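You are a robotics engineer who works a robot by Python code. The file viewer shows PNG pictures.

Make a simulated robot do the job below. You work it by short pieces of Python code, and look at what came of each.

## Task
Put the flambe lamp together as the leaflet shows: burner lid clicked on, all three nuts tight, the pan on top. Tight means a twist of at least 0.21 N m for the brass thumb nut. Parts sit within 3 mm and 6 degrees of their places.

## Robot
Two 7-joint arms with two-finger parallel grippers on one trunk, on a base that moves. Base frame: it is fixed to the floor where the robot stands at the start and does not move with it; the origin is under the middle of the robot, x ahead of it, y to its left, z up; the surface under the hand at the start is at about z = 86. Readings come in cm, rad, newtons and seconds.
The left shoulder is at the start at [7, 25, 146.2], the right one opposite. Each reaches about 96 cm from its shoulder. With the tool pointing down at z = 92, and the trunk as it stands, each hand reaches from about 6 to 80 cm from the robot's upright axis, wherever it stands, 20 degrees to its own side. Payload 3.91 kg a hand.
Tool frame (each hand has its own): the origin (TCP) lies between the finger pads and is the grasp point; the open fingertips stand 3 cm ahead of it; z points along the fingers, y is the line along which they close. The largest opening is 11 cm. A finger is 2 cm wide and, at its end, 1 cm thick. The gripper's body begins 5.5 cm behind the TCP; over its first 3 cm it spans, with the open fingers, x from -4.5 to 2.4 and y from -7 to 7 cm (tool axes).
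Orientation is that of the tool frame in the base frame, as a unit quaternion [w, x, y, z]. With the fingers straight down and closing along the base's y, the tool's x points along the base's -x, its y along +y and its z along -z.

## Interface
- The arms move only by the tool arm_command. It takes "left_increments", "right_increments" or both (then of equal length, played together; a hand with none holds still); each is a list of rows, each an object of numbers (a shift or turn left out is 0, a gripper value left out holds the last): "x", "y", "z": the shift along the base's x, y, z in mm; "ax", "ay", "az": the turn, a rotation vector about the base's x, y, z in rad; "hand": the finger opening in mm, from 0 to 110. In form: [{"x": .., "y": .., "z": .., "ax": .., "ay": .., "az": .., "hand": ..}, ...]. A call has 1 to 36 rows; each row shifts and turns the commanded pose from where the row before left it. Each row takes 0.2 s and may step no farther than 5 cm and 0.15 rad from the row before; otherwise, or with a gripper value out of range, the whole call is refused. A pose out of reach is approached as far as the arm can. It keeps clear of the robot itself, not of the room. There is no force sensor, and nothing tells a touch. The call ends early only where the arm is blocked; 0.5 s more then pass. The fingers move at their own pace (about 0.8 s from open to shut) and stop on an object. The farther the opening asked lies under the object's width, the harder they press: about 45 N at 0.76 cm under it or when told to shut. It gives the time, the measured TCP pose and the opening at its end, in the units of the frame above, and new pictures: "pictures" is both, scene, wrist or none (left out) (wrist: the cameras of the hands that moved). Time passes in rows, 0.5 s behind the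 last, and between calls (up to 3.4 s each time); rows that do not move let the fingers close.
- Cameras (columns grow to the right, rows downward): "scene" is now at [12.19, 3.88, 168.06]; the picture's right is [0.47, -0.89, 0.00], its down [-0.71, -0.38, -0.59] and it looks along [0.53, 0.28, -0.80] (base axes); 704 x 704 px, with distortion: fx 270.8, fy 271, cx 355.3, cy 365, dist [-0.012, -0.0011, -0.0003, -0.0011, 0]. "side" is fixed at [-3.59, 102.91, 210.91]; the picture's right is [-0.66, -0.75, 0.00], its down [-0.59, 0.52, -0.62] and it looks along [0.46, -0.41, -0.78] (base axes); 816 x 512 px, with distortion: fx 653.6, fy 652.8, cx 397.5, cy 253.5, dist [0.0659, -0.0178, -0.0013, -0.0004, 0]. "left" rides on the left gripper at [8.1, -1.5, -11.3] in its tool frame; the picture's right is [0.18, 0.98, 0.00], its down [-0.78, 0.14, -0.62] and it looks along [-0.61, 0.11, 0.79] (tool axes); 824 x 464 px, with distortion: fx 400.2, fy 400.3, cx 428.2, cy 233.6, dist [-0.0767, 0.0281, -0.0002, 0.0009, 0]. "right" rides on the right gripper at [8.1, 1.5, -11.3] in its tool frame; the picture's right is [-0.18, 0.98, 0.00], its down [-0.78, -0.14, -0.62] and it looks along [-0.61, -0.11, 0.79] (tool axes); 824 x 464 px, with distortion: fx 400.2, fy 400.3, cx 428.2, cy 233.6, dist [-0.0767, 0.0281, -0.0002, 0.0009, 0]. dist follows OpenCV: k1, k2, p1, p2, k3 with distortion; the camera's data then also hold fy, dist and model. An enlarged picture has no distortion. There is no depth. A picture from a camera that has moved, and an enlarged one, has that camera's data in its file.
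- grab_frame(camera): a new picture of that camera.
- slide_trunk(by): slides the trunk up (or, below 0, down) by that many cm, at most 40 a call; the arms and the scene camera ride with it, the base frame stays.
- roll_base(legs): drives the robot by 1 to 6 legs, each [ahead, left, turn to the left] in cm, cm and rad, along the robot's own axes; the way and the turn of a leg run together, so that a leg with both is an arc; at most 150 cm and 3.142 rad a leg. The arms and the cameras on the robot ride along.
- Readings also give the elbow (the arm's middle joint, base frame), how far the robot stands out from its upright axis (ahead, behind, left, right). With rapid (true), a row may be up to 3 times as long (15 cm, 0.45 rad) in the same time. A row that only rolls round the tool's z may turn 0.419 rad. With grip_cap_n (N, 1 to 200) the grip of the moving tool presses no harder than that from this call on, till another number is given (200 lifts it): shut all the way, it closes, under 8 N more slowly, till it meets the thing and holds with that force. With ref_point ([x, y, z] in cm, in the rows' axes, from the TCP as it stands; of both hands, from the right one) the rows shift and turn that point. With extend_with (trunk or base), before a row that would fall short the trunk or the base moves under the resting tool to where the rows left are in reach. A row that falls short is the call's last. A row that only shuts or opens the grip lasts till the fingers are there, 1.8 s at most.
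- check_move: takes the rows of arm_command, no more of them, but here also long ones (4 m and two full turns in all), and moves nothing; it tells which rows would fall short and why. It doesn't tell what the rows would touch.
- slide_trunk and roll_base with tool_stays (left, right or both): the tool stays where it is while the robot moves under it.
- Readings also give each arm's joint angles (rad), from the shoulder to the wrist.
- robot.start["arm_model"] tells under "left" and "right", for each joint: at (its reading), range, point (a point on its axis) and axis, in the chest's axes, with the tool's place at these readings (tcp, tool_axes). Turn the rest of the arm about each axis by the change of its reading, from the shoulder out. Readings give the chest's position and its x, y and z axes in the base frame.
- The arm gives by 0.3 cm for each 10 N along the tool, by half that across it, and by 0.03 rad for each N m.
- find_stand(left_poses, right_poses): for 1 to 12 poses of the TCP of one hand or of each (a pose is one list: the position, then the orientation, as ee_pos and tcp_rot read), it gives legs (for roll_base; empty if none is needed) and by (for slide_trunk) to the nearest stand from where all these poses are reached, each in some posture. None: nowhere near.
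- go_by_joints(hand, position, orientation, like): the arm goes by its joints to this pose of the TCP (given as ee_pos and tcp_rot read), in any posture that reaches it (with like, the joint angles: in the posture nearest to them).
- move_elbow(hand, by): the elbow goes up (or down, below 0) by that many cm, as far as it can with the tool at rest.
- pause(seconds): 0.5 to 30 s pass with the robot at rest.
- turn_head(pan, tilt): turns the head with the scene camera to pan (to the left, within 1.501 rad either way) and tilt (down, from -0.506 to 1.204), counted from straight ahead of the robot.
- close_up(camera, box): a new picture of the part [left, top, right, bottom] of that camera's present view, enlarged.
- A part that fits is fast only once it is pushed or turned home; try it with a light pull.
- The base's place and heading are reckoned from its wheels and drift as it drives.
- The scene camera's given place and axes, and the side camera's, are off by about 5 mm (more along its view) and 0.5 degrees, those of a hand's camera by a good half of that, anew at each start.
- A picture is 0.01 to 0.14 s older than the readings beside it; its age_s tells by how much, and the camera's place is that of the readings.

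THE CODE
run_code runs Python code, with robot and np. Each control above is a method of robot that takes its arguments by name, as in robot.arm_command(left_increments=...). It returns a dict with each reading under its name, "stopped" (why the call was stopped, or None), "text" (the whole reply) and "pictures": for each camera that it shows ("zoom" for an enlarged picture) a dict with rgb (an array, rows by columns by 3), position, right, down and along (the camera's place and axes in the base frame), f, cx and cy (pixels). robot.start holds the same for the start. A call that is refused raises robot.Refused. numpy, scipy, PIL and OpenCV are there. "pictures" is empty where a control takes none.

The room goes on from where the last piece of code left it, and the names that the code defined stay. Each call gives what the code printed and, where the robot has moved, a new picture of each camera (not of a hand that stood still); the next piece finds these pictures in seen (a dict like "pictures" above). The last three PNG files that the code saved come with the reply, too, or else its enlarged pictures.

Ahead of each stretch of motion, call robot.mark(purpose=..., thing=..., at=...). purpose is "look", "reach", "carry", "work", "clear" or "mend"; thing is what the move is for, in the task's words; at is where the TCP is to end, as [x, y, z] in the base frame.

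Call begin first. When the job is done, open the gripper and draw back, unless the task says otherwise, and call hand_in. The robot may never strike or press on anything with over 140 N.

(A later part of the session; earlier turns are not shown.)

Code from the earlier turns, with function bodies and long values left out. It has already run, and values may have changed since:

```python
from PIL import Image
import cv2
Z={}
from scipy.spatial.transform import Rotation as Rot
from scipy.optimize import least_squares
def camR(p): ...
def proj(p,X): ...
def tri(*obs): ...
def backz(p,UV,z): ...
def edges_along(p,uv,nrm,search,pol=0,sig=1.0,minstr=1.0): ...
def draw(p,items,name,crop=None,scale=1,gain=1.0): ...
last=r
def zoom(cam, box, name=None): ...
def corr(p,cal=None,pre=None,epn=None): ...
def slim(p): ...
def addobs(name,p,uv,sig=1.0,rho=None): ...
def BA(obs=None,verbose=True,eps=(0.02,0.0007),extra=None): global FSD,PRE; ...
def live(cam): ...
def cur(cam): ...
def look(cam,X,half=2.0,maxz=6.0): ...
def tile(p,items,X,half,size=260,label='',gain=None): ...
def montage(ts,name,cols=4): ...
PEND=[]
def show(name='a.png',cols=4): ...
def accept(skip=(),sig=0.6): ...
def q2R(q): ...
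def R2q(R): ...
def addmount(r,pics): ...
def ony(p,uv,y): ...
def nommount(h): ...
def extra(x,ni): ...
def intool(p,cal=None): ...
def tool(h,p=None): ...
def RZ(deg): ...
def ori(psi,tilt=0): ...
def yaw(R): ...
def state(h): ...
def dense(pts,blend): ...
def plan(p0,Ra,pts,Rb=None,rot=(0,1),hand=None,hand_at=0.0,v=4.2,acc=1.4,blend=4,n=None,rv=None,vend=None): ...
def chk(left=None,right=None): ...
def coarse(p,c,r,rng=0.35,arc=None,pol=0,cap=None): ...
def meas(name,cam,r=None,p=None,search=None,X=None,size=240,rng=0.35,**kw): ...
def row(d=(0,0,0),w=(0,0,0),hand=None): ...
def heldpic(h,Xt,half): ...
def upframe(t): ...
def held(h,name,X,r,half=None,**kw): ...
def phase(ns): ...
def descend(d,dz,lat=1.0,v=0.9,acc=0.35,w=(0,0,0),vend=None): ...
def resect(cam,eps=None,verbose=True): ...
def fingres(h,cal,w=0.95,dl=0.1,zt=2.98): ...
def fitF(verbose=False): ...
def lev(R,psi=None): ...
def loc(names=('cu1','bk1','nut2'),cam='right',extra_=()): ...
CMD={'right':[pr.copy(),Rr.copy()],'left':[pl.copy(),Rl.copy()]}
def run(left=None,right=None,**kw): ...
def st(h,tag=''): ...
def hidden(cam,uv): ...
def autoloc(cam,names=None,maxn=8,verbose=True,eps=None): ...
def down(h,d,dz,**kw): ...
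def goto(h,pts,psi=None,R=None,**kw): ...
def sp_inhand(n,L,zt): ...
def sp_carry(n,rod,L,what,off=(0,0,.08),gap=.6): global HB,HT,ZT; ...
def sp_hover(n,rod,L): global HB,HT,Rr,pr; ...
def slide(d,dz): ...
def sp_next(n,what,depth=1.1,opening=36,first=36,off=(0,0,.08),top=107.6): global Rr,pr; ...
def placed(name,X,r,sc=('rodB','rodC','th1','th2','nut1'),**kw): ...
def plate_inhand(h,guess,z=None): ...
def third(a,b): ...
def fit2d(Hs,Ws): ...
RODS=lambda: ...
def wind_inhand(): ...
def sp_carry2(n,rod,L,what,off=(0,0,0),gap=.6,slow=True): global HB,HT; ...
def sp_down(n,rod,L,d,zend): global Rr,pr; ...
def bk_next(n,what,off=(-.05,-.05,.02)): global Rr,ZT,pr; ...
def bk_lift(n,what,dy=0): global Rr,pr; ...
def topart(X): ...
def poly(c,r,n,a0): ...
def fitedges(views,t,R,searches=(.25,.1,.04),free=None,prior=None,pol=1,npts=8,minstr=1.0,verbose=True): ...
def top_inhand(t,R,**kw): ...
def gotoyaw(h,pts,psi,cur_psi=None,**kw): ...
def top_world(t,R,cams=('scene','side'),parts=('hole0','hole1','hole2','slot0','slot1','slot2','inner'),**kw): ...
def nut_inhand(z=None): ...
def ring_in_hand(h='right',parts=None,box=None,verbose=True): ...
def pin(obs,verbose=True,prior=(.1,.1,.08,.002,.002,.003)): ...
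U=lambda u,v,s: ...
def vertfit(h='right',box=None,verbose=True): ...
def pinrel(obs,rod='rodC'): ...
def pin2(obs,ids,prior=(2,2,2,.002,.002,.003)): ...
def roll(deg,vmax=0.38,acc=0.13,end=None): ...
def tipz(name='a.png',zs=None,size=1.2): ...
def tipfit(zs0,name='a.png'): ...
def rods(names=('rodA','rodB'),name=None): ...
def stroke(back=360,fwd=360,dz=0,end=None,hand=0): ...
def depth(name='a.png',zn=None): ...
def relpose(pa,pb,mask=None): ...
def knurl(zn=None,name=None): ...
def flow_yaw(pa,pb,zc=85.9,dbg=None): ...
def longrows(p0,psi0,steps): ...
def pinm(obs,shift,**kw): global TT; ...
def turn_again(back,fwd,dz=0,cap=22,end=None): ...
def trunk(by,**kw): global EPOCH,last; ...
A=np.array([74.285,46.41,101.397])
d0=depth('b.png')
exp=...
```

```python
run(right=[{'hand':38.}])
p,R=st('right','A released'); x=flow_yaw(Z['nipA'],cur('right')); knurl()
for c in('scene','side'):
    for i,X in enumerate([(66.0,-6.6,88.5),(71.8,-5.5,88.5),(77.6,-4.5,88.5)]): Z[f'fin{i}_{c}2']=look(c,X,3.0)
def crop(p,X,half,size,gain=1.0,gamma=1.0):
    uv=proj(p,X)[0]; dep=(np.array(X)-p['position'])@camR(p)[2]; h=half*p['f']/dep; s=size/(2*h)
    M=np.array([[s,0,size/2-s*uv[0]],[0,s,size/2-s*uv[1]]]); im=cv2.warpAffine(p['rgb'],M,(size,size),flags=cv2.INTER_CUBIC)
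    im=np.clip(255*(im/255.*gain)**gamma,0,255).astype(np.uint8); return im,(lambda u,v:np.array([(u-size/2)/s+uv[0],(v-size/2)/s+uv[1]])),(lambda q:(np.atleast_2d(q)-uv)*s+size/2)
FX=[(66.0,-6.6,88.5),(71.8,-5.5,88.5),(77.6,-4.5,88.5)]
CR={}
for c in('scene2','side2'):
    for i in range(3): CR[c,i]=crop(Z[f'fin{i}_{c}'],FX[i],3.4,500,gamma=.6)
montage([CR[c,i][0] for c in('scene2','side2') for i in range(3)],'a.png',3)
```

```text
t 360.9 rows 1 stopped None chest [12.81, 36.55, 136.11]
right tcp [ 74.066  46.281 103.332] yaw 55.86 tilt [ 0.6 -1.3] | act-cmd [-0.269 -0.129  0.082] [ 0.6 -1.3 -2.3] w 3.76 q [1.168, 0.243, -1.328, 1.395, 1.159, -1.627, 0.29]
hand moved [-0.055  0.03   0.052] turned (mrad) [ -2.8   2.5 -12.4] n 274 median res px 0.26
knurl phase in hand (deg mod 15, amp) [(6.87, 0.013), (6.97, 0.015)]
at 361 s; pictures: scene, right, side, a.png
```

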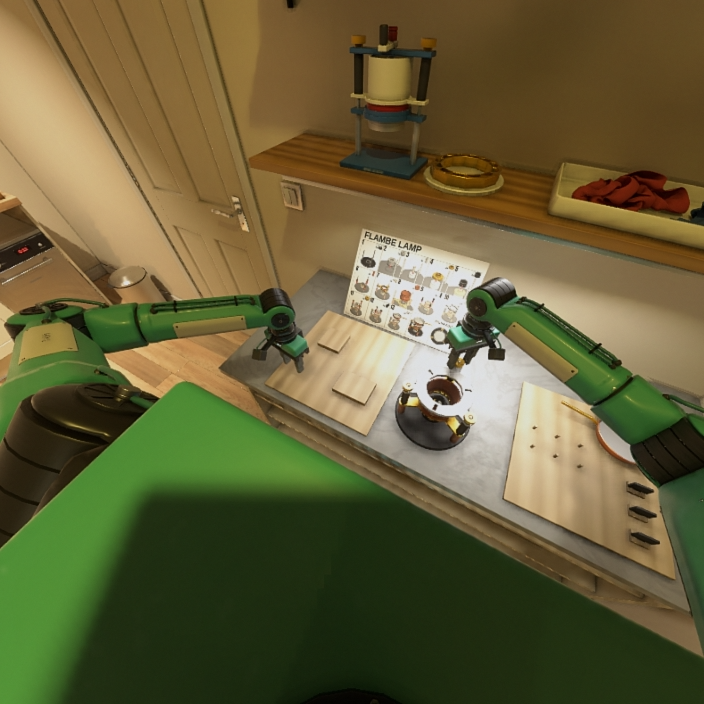

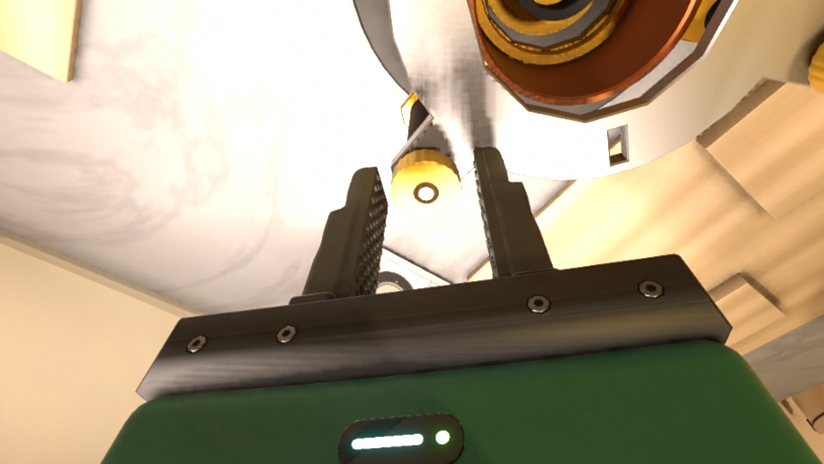

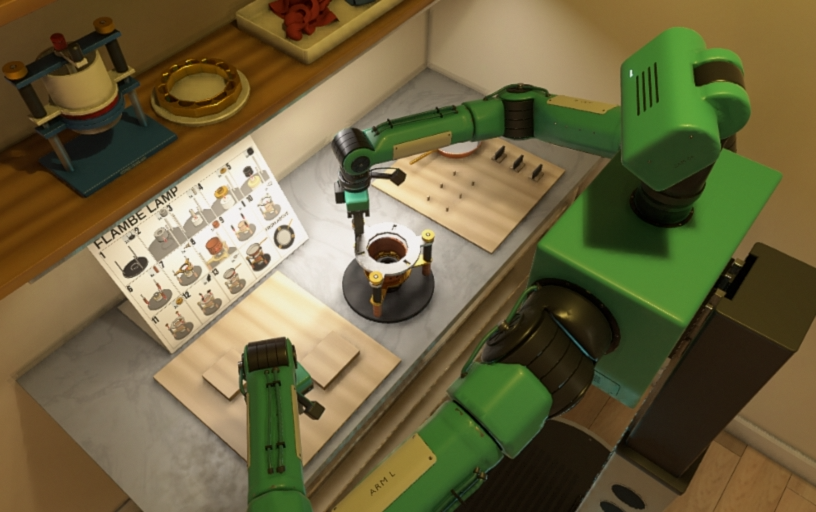

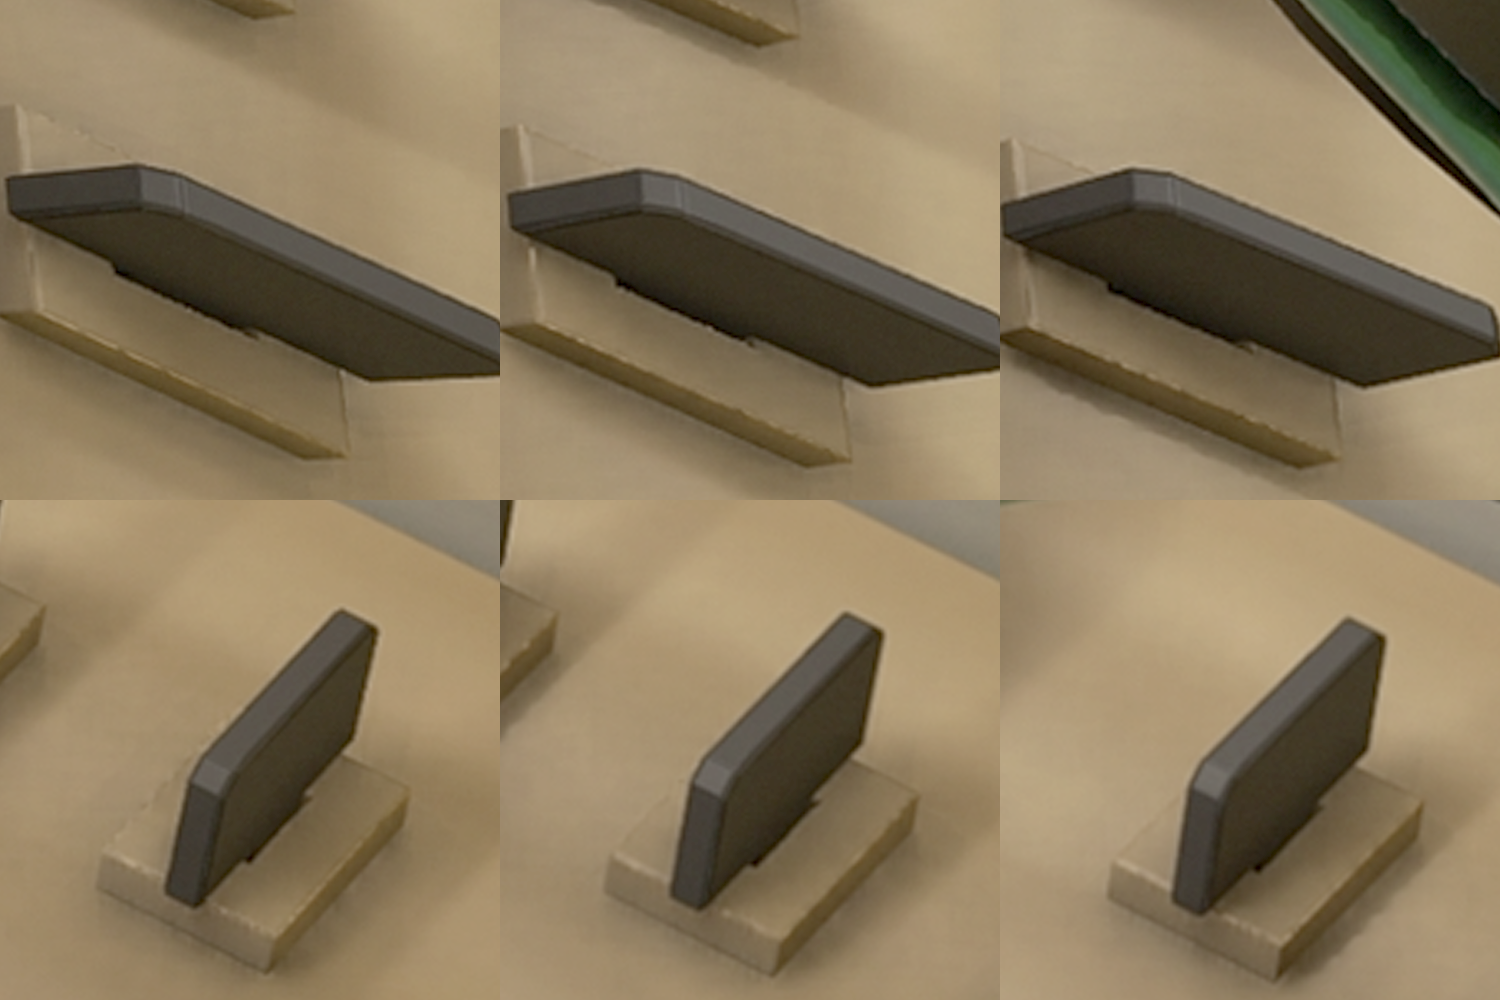

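```python
run(right=[{'hand':0.}]+roll(12,vmax=.08,acc=.05),grip_cap_n=200)
p,R=st('right','A nip full'); knurl(); depth()
Z['nipA']=cur('right')
run(right=[{'hand':38.}])
p,R=st('right','A released'); x=flow_yaw(Z['nipA'],cur('right')); knurl()
PEND.clear(); fs=[meas('nutC',c,r=1.4,X=[61.161,37.379,101.298],size=300) for c in('side','scene')]; PEND.clear()
FX=[(66.0,-6.9,88.9),(71.8,-5.8,88.9),(77.6,-4.8,88.9)]
for c in('scene2','side2'):
    for i in range(3): CR[c,i]=crop(Z[f'fin{i}_{c}'],FX[i],3.9,600,gamma=.6)
montage([CR[c,i][0] for c in('scene2','side2') for i in range(3)],'a.png',3)
```

```text
t 362.6 rows 5 stopped None chest [12.98, 36.47, 136.29]
right tcp [ 74.176  46.408 103.304] yaw 44.78 tilt [-0.8 -3.9] | act-cmd [-0.159 -0.002  0.054] [-0.8 -3.9 13.7] w 2.72 q [1.159, 0.241, -1.319, 1.395, 1.145, -1.63, 0.482]
knurl phase in hand (deg mod 15, amp) [(12.7, 0.013), (12.83, 0.013)]
nut in hand [ 0.054 -0.019 -1.976] tip relative to nut top 0.072 (score 2.12)
t 363.4 rows 1 stopped None chest [12.86, 36.52, 136.14]
right tcp [ 74.083  46.513 103.282] yaw 44.28 tilt [ 0.4 -2.8] | act-cmd [-0.252  0.103  0.032] [ 0.4 -2.7  5. ] w 3.79 q [1.159, 0.239, -1.319, 1.395, 1.143, -1.632, 0.49]
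hand moved [-0.201  0.101 -0.025] turned (mrad) [ -0.8  -1.3 -10.2] n 308 median res px 0.22
knurl phase in hand (deg mod 15, amp) [(13.21, 0.013), (13.44, 0.015)]
0 nutC side d [-0.006  0.001] r 1.401 rms 0.17 frac 0.97 px/cm 27
1 nutC scene d [0.031 0.004] r 1.404 rms 0.24 frac 0.98 px/cm 23
at 363 s; pictures: scene, right, side, a.png
```

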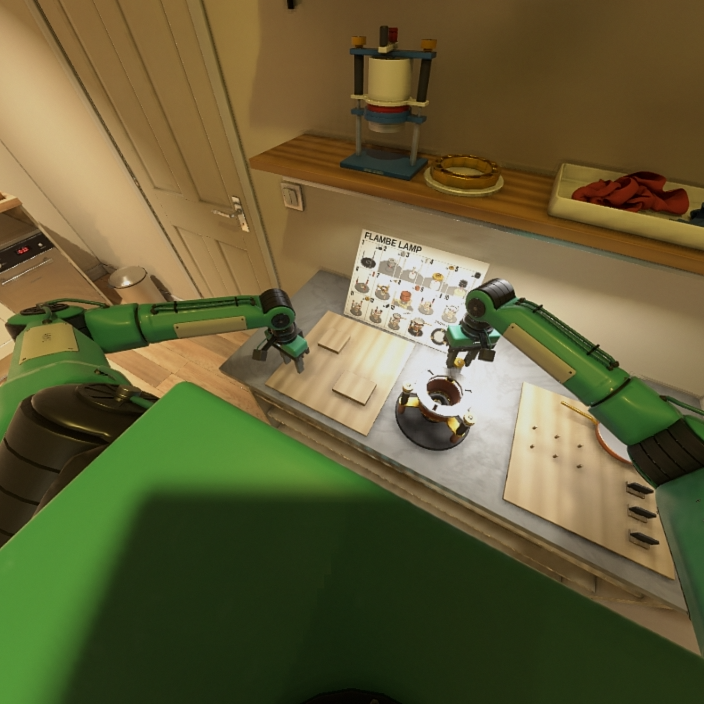

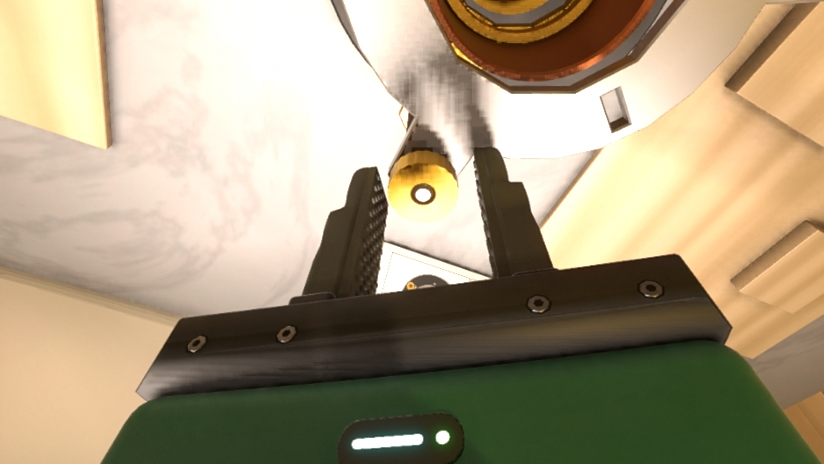

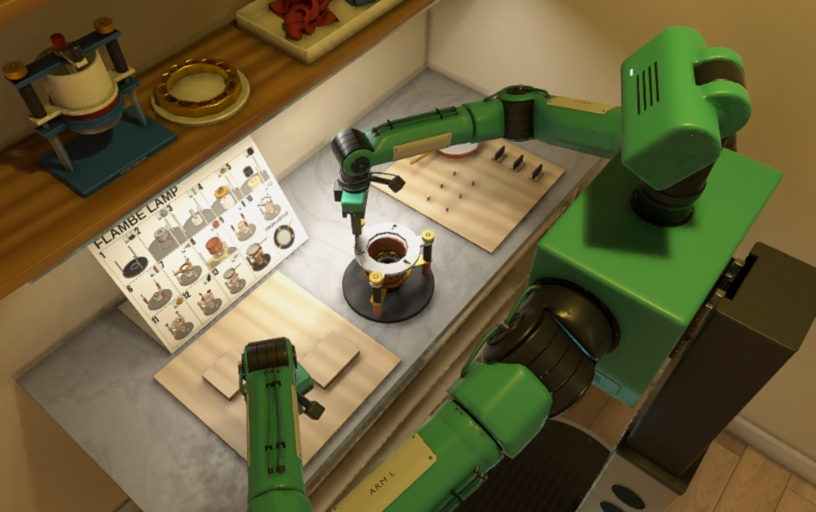

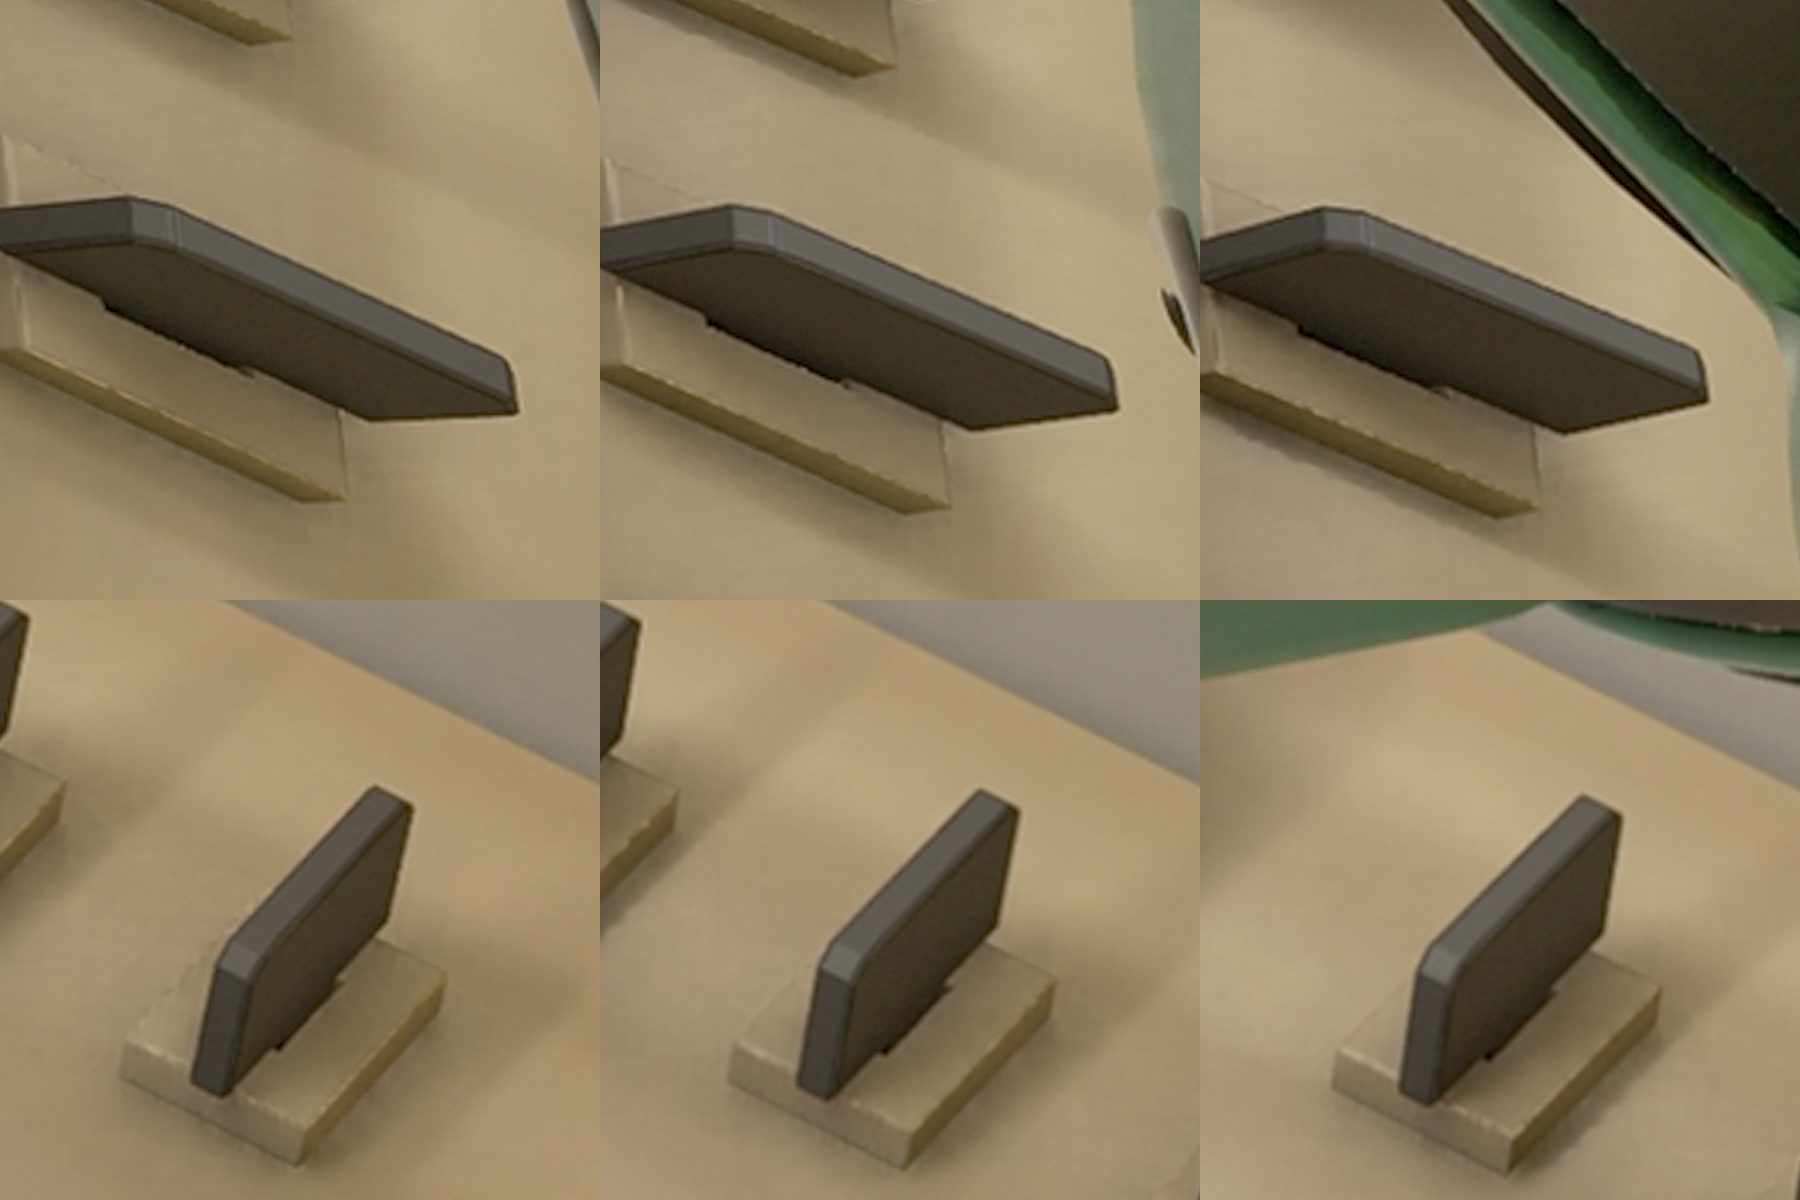

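```python
from scipy.spatial import ConvexHull
for i,(a,b) in enumerate([((517,413),(413,208)),((373,421),(388,325)),((180,250),(268,357)),((133,246),(251,385)),((347,498),(443,378)),((305,502),(438,422)),((105,308),(279,450)),((255,378),(345,381))]):
    print(i,tri((Z['fin0_scene2'],CR['scene2',0][1](*a)),(Z['fin0_side2'],CR['side2',0][1](*b))))
```

```text
0 (array([65.795, -8.682, 89.6  ]), [0.03, 0.03])
1 (array([65.849, -8.798, 87.404]), [0.06, 0.06])
2 (array([65.007, -4.867, 89.967]), [0.03, 0.03])
3 (array([65.08 , -4.789, 89.403]), [0.01, 0.01])
4 (array([64.836, -8.807, 87.142]), [0.03, 0.03])
5 (array([64.926, -9.018, 86.197]), [0.08, 0.08])
6 (array([65.111, -5.8  , 87.569]), [0.01, 0.01])
7 (array([65.459, -7.507, 87.467]), [0.02, 0.02])
at 363 s; pictures: none, as the robot has not moved
```

```python
def finverts(sh):
    L,Hh,t,cs,cz,e=sh
    P=np.array([[-L/2,-Hh],[L/2,-Hh],[L/2,-cz],[L/2-cs,0],[-L/2,0]])  # s outward, z from the top
    n=len(P); Q=[]
    for i in range(n):
        a,b,c=P[i-1],P[i],P[(i+1)%n]; n1=np.array([-(b-a)[1],(b-a)[0]]); n1/=np.linalg.norm(n1); n2=np.array([-(c-b)[1],(c-b)[0]]); n2/=np.linalg.norm(n2)
        Q.append(b+e*(n1+n2)/(1+n1@n2))
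    V=[]
    for sg in(1,-1):
        V+=[[s,sg*(t/2-e),z] for s,z in P]+[[s,sg*t/2,z] for s,z in Q]
    return np.array(V)
def finR(x): return RZ(x[3])@Rot.from_euler('xy',x[4:6],degrees=True).as_matrix()
def sil(p,V,Rw,t,step=.22):
    """sample points of the outline: (vertex a, vertex b, fraction, outward normal in the picture)"""
    W=V@Rw.T+t; uv=proj(p,W); h=ConvexHull(uv).vertices; c=uv[h].mean(0); out=[]
    for a,b in zip(h,np.roll(h,-1)):
        l=np.linalg.norm(V[a]-V[b]); n=int(l/step)
        if l<.25: continue
        d=uv[b]-uv[a]; nr=np.array([d[1],-d[0]])/np.linalg.norm(d); nr*=np.sign(nr@(uv[a]-c))
        for u in np.linspace(.1/l+.05,.95-.1/l,max(n,2)): out.append((a,b,u,nr))
    return out
def fitfins(views,X,sh,searches=(.3,.12,.06),shfree=True,tiltprior=1.5,skip=None,minstr=1.5):
    X=np.array(X,float); sh=np.array(sh,float); sh0=sh.copy(); n=len(X)
    for sr in searches:
        data=[]; V=finverts(sh)
        for i,p in views:
            S=sil(p,V,finR(X[i]),X[i,:3]); a,b,u=[np.array([q[k] for q in S]) for k in range(3)]; nr=np.array([q[3] for q in S])
            Lc=V[a]+(V[b]-V[a])*u[:,None]; keep=~((Lc[:,2]<-sh[1]+.12)&(np.abs(Lc[:,0])<1.1))
            if skip: keep&=~skip(p,Lc)
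            a,b,u,nr,Lc=a[keep],b[keep],u[keep],nr[keep],Lc[keep]
            W=Lc@finR(X[i]).T+X[i,:3]; s=p['f']/np.linalg.norm(W.mean(0)-p['position'])
            E,idx=edges_along(p,proj(p,W),nr,max(2.5,sr*s),1,minstr=minstr)
            if len(E): data.append((i,p,a[idx],b[idx],u[idx],nr[idx],E,s))
        def res(x):
            Xx=x[:6*n].reshape(n,6); s_=x[6*n:]; V=finverts(s_); out=[]
            for i,p,a,b,u,nr,E,s in data:
                W=(V[a]+(V[b]-V[a])*u[:,None])@finR(Xx[i]).T+Xx[i,:3]; out.append(((proj(p,W)-E)*nr).sum(1)/max(.4,.008*s))
            return np.concatenate(out+[Xx[:,4:].ravel()/tiltprior,(s_-sh0)/(np.array([.3,.3,.1,.2,.2,.02]) if shfree else 1e-4)])
        x=np.r_[X.ravel(),sh]
        for fs in((8,2) if sr>.15 else (1.5,)): x=least_squares(res,x,loss='cauchy',f_scale=fs,x_scale=[.1,.1,.1,1,1,1]*n+[.1]*6).x
        X=x[:6*n].reshape(n,6); sh=x[6*n:]
    r=res(x)[:-2*n-6]; print('rms %.2f inl %d/%d'%(np.sqrt(np.mean(r[abs(r)<3]**2)),(abs(r)<3).sum(),len(r))); print(X); print('shape',sh)
    tl=[tile(p,[dict(E=E,uv=proj(p,X[i,:3])[0])],X[i,:3]-[0,0,1],3,400) for i,p,a,b,u,nr,E,s in data]
    return X,sh,tl
X0=[[65.72,-6.6,89.7,100,0,0],[71.5,-5.62,89.7,100,0,0],[77.3,-4.65,89.7,100,0,0]]
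views=[(i,Z[f'fin{i}_{c}']) for c in('scene','scene2','side2') for i in range(3)]
FIN,FSH,tl=fitfins(views,X0,[4.3,2.25,.6,.35,.35,.07],searches=(.45,.25,.12,.06)); montage(tl,'a.png',3)
```

```text
rms 0.44 inl 432/432
[[ 65.538  -6.437  90.137 100.275  -0.124   0.727]
 [ 71.266  -5.408  90.075 100.299  -0.251   0.667]
 [ 76.917  -4.296  90.135 100.404  -0.405   0.608]]
shape [4.128 2.44  0.526 0.253 0.246 0.013]
at 363 s; pictures: a.png
```

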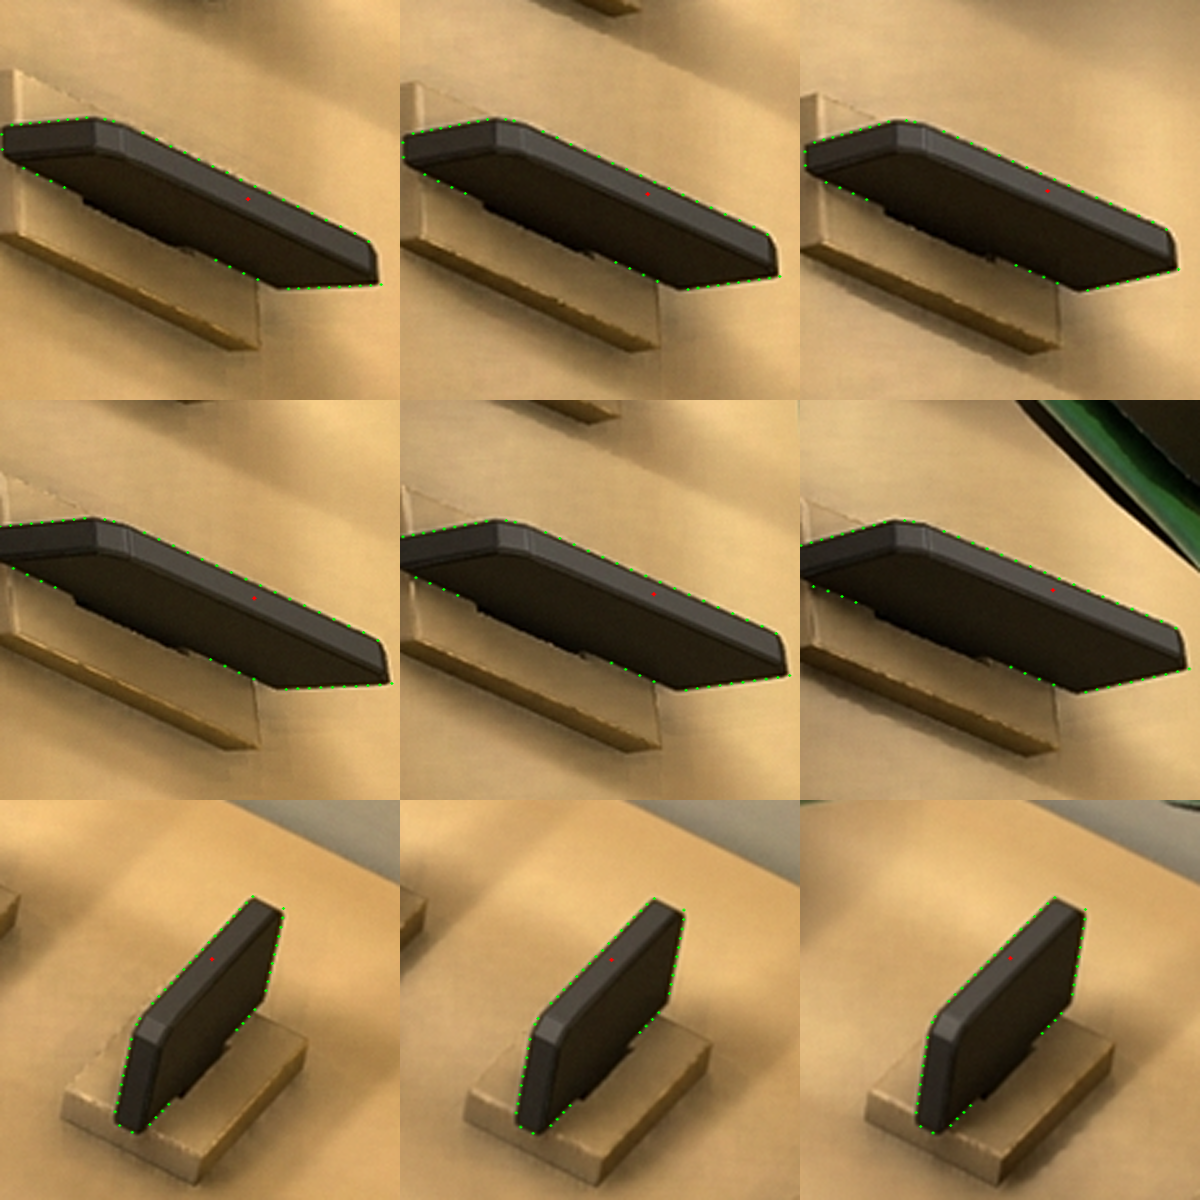

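```python
e=lambda a:np.array([np.cos(np.radians(a)),np.sin(np.radians(a)),0])
G=FIN[0,:3]+0.15*e(100.3)+[.1,.05,0]
robot.mark(purpose='reach',thing='first pan support',at=[G[0],G[1],91.1])
rows=gotoyaw('right',[[74.33,46.4,106.8],[71,27,105.5],[G[0],G[1],101],[G[0],G[1],94.2]],100.3,blend=4,vend=(1.5,1.0),rot=(0.08,.85),hand=26,hand_at=.3)
P=CMD['right'][0]+np.cumsum([[q['x'],q['y'],q['z']] for q in rows],0)/10; print(P[:5])
r=chk(right=rows)
if 'every row' in r['text']:
    run(right=rows); p,R=st('right','fin0 hover')
    pic=look('right',FIN[0,:3]-[0,0,1.2],3.2)
    draw(pic,[finverts(FSH)@finR(FIN[0]).T+FIN[0,:3]],'a.png',scale=1.5,gain=1.2)
```

```text
[[ 74.334  46.406 103.952]
 [ 74.215  45.725 105.769]
 [ 73.685  42.644 106.542]
 [ 73.002  38.661 106.281]
 [ 72.317  34.675 106.014]]
19 every row is in reach
t 368.1 rows 19 stopped None chest [12.68, 36.23, 136.35]
right tcp [65.537 -6.21  94.142] yaw 99.99 tilt [1.3 6.1] | act-cmd [-0.074  0.03  -0.058] [ 1.3  6.1 -5.3] w 2.6 q [0.833, 1.381, -1.356, 1.792, 1.312, -1.107, -1.114]
at 368 s; pictures: scene, right, side, a.png
```

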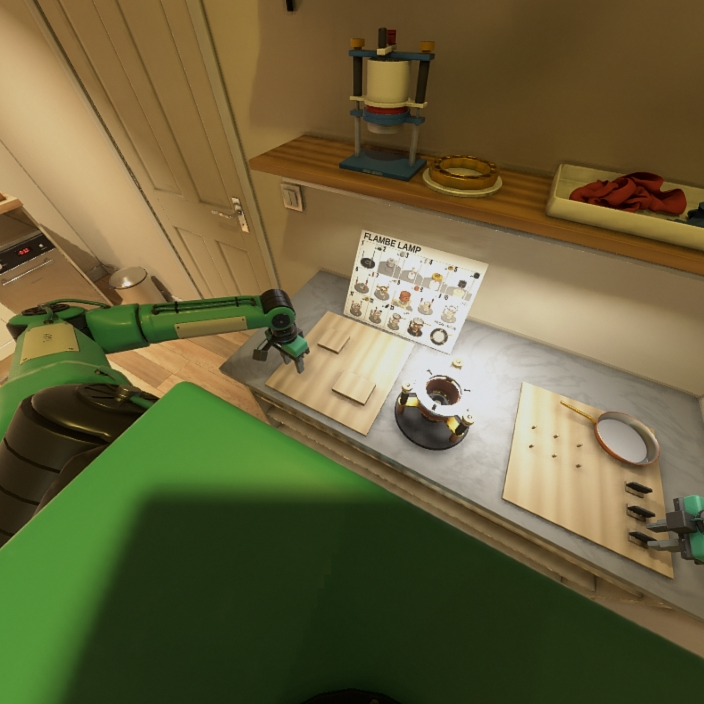

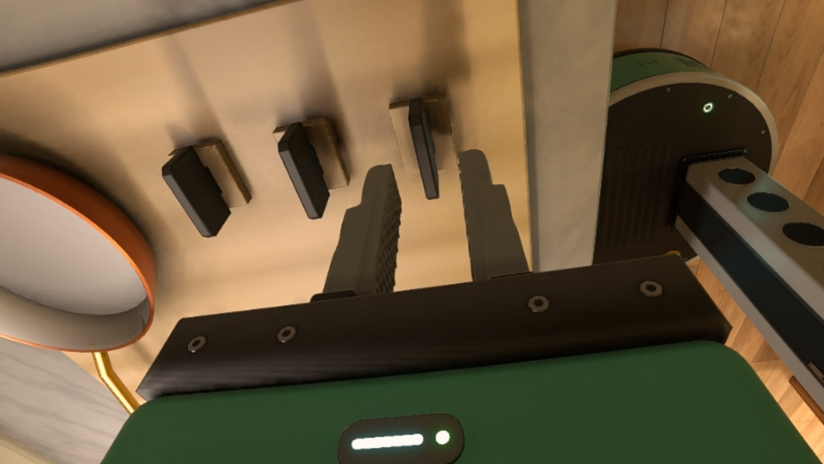

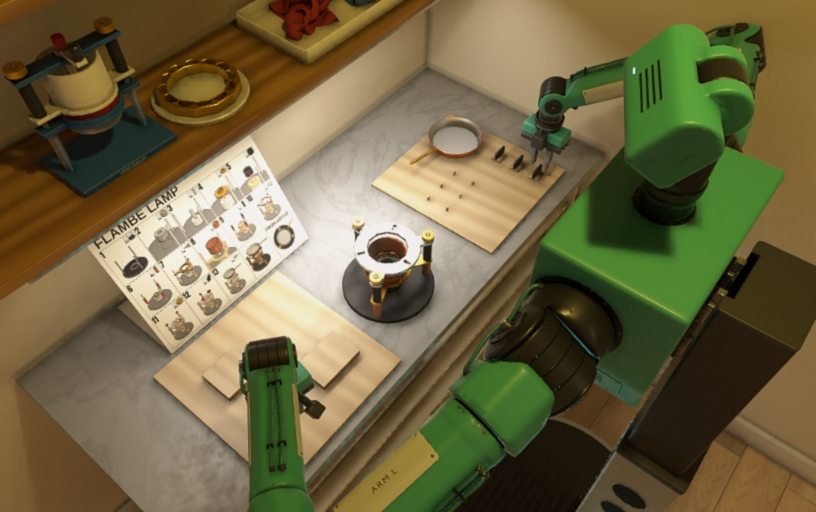

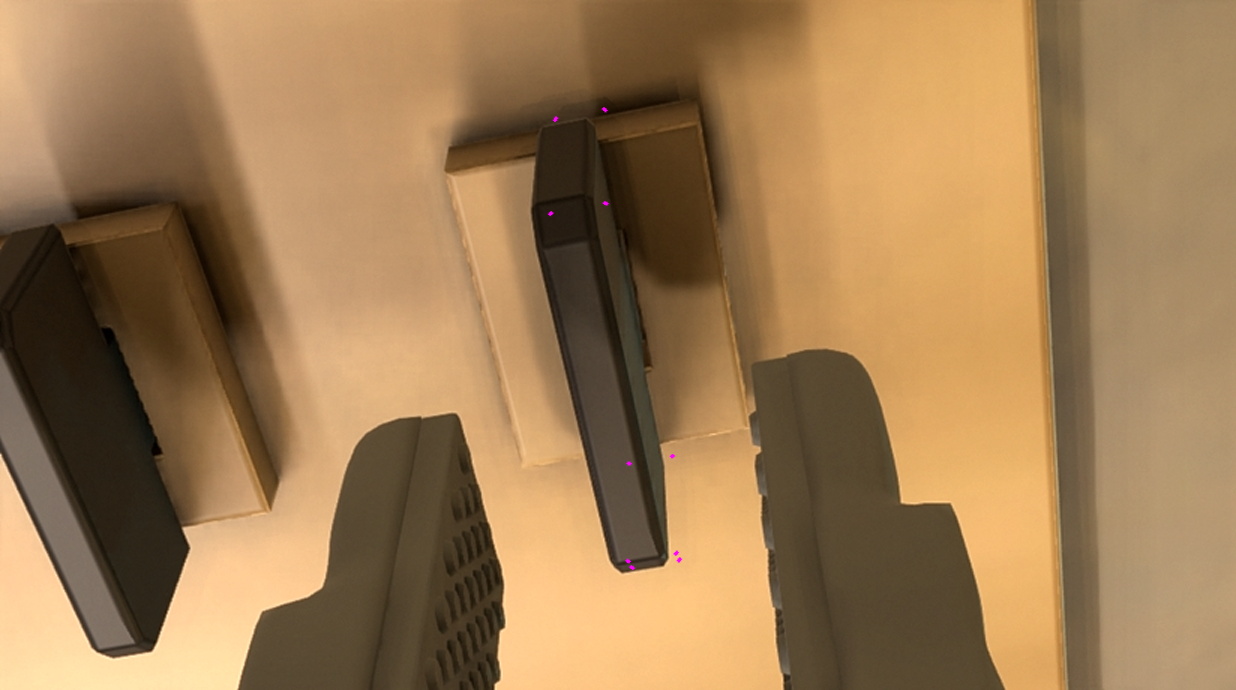

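```python
for i in range(3): Z[f'fin{i}_r']=look('right',FIN[i,:3]-[0,0,1.2],2.6)
g=lambda p,gm=.6:np.clip(255*(p['rgb']/255.)**gm,0,255).astype(np.uint8)
Image.fromarray(np.vstack([g(Z['fin2_r']),g(Z['fin1_r'])])).resize((1236,1392),Image.LANCZOS).save('a.png')
q=zoom('side',[155,250,291,335]); q2=zoom('scene',[340,285,458,355])
Image.fromarray(q['rgb']).resize((1428,896),Image.LANCZOS).save('b.png')
print(q2['rgb'].shape); Image.fromarray(q2['rgb']).resize((q2['rgb'].shape[1]*2,q2['rgb'].shape[0]*2),Image.LANCZOS).save('c.png')
```

```text
(704, 704, 3)
at 368 s; pictures: a.png, b.png, c.png
```

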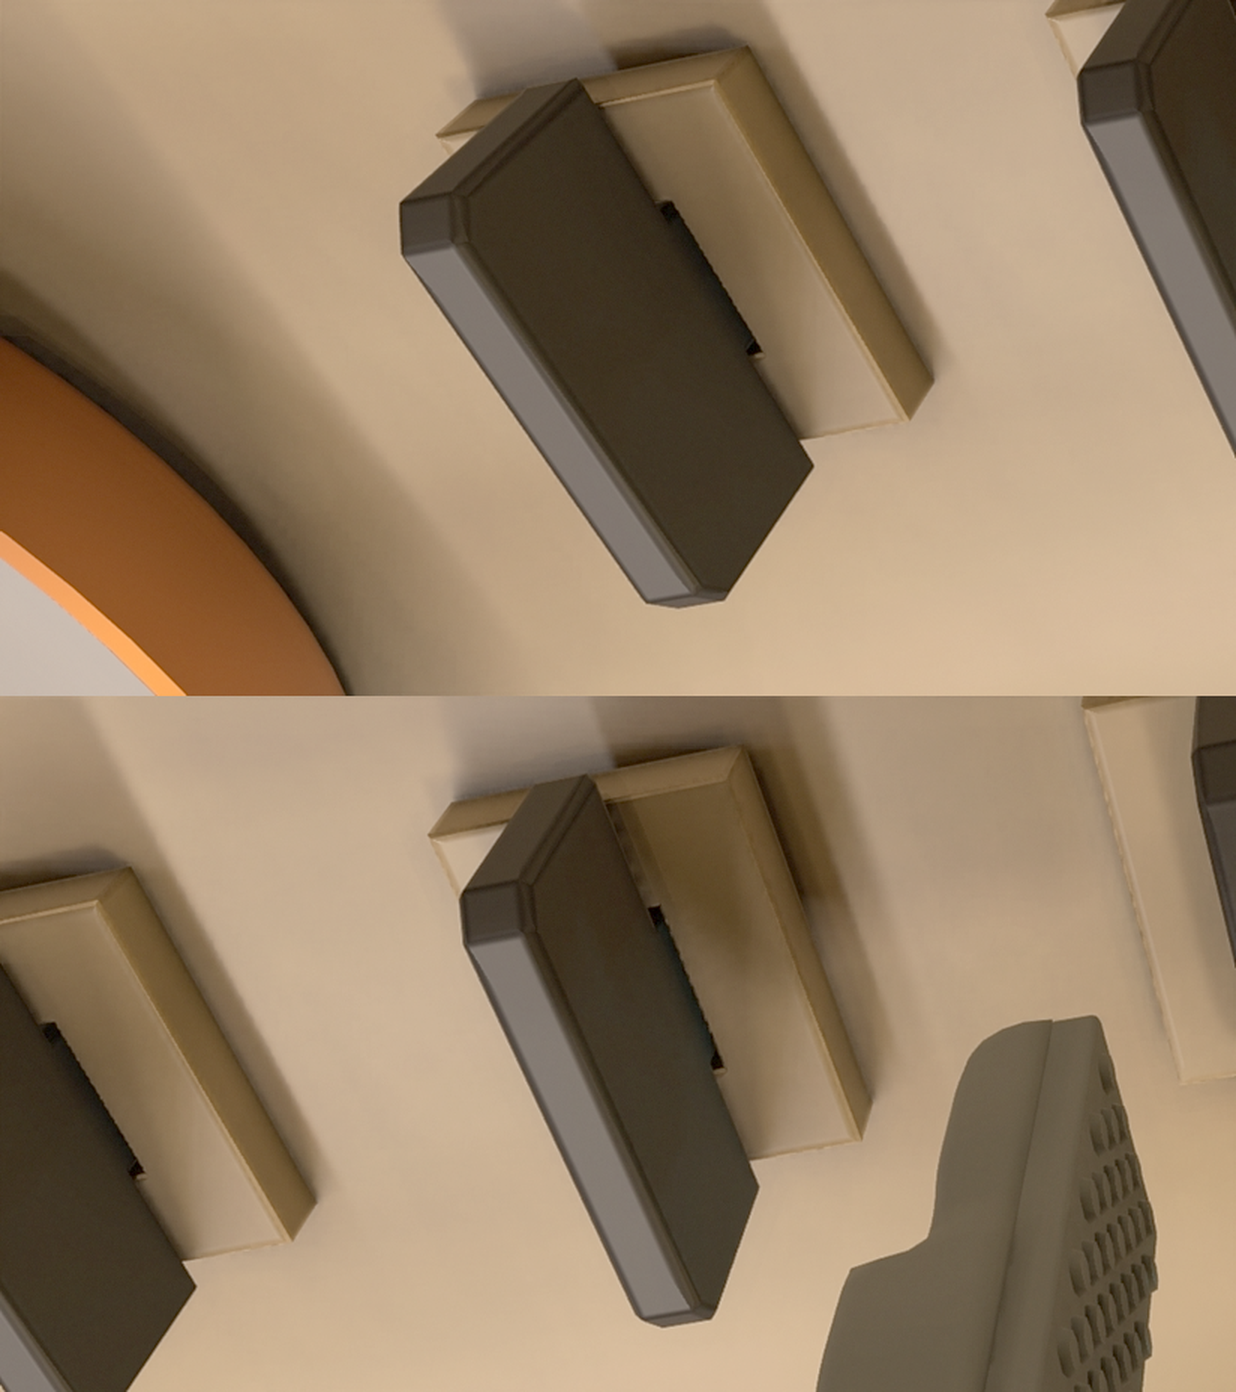

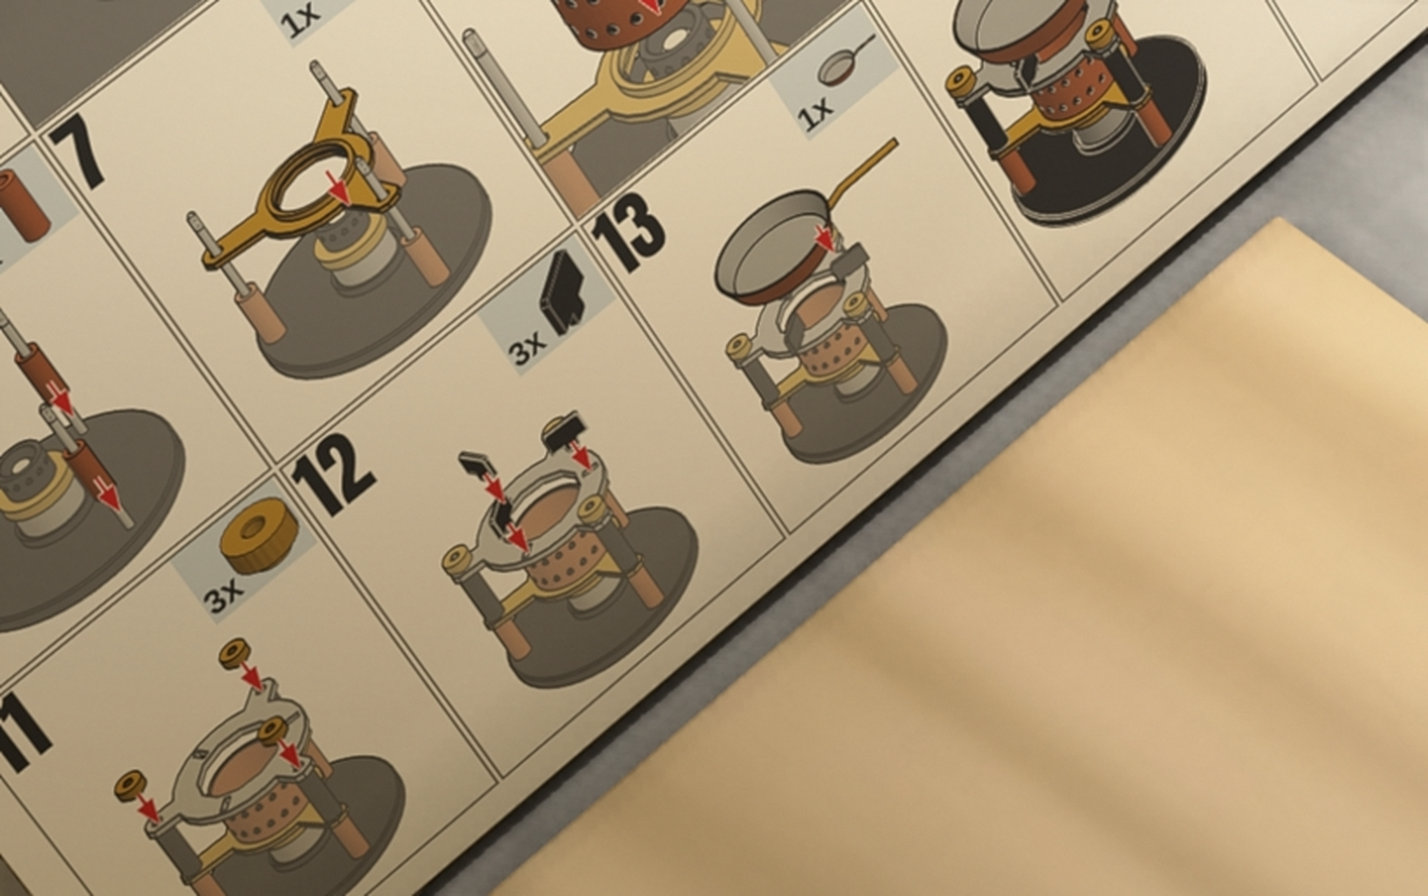

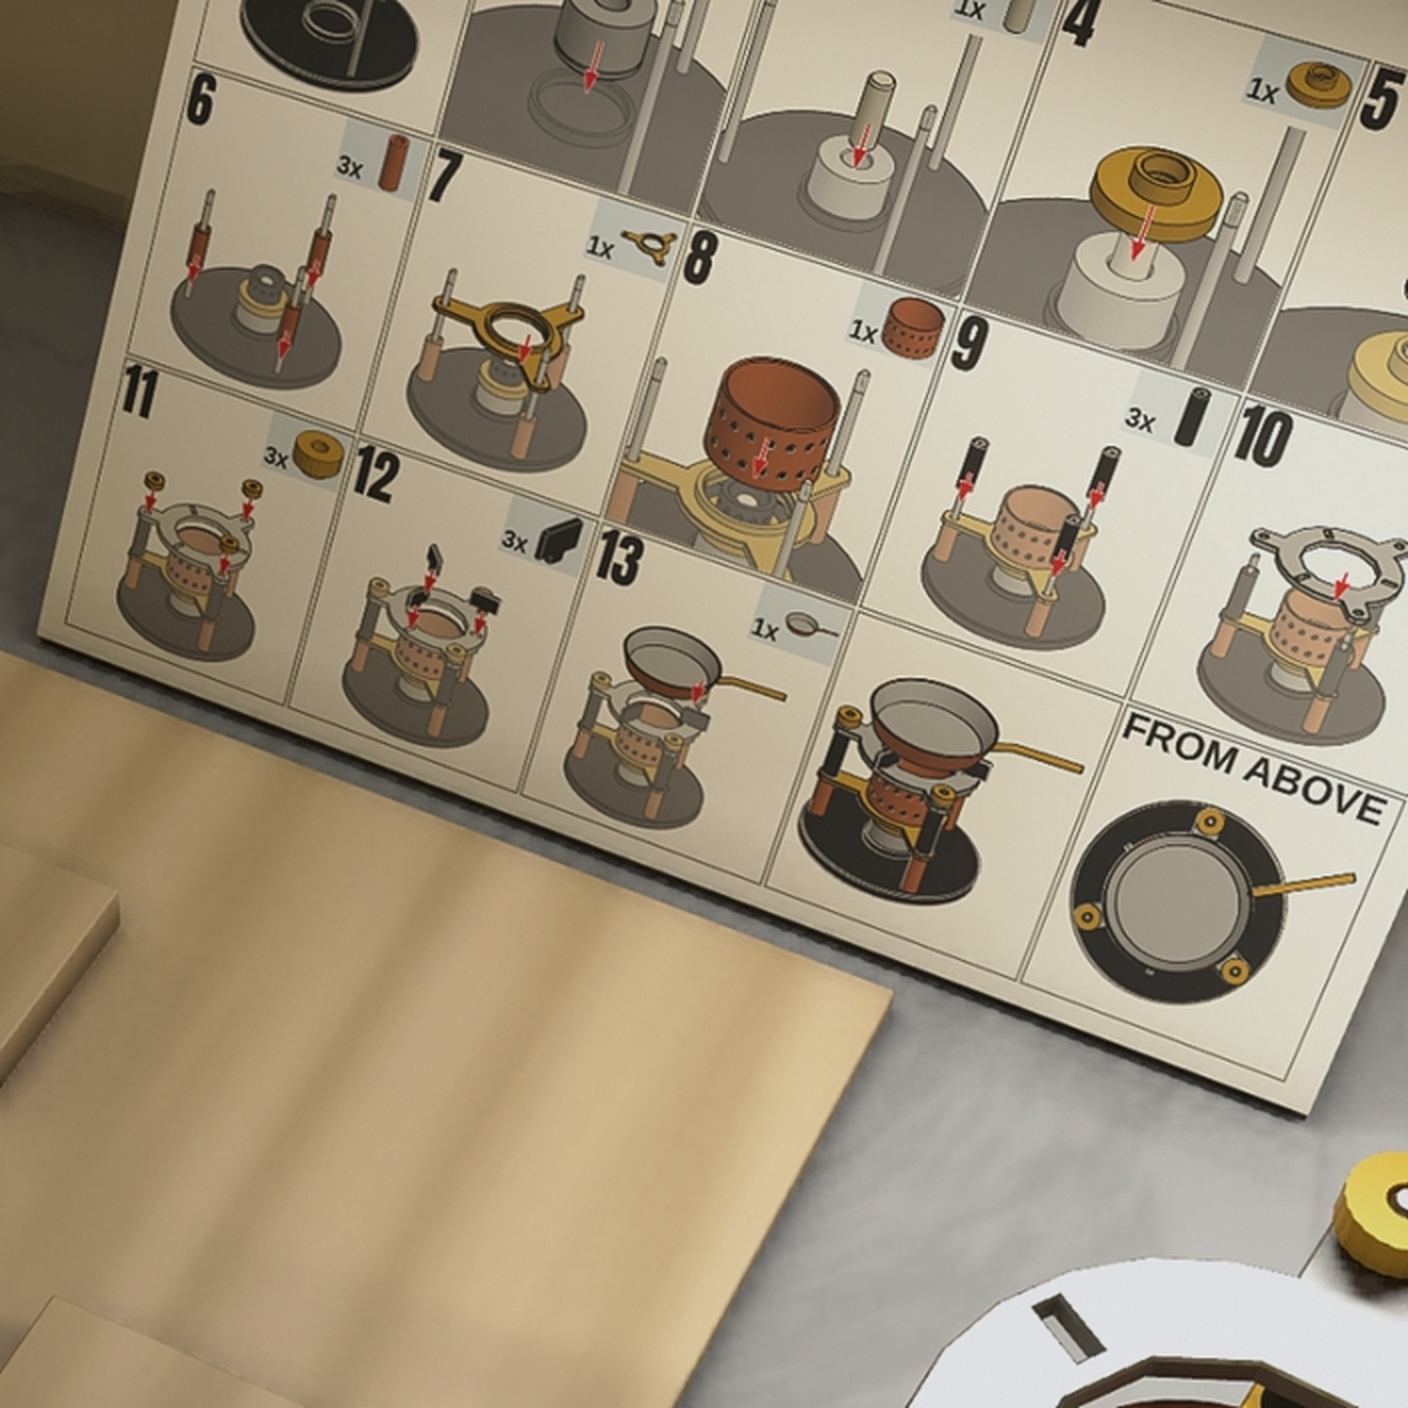

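```python
def finverts(sh):
    L,Hh,t,c1,c2,e_=sh
    P=np.array([[-L/2,-Hh],[L/2,-Hh],[L/2,-c1],[L/2-c1,0],[-L/2+c2,0],[-L/2,-c2]])
    n=len(P); Q=[]
    for i in range(n):
        a,b,c=P[i-1],P[i],P[(i+1)%n]; n1=np.array([-(b-a)[1],(b-a)[0]]); n1/=np.linalg.norm(n1); n2=np.array([-(c-b)[1],(c-b)[0]]); n2/=np.linalg.norm(n2)
        Q.append(b+e_*(n1+n2)/(1+n1@n2))
    V=[]
    for sg in(1,-1):
        V+=[[s,sg*(t/2-e_),z] for s,z in P]+[[s,sg*t/2,z] for s,z in Q]
    return np.array(V)
# hand views only, all three supports, shape shared
X1=FIN.copy(); X1[:,0]+=.12; X1[:,4:]=0; X1[:,2]=90.05
FH,FSH2,tl=fitfins([(i,Z[f'fin{i}_r']) for i in range(3)],X1,[4.2,2.45,.58,.32,.32,.06],searches=(.3,.2,.1,.05),tiltprior=.7,minstr=.8); montage(tl,'a.png',3)
# far views with the same shape
FF,FSH3,tl=fitfins(views,FIN,FSH2,searches=(.2,.1,.05))
```

```text
rms 0.45 inl 143/150
[[ 65.701  -6.32   89.989 100.695   0.167  -1.29 ]
 [ 71.401  -5.254  90.005 101.196  -0.97   -0.972]
 [ 77.071  -4.221  90.064 100.896   0.059  -0.287]]
shape [4.162 2.472 0.592 0.287 0.305 0.065]
rms 0.45 inl 450/450
[[ 65.547  -6.454  90.119 100.483  -0.048   0.356]
 [ 71.275  -5.421  90.061 100.509  -0.171   0.407]
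 [ 76.926  -4.308  90.123 100.625  -0.279   0.321]]
shape [4.149 2.426 0.539 0.249 0.307 0.022]
at 368 s; pictures: a.png
```

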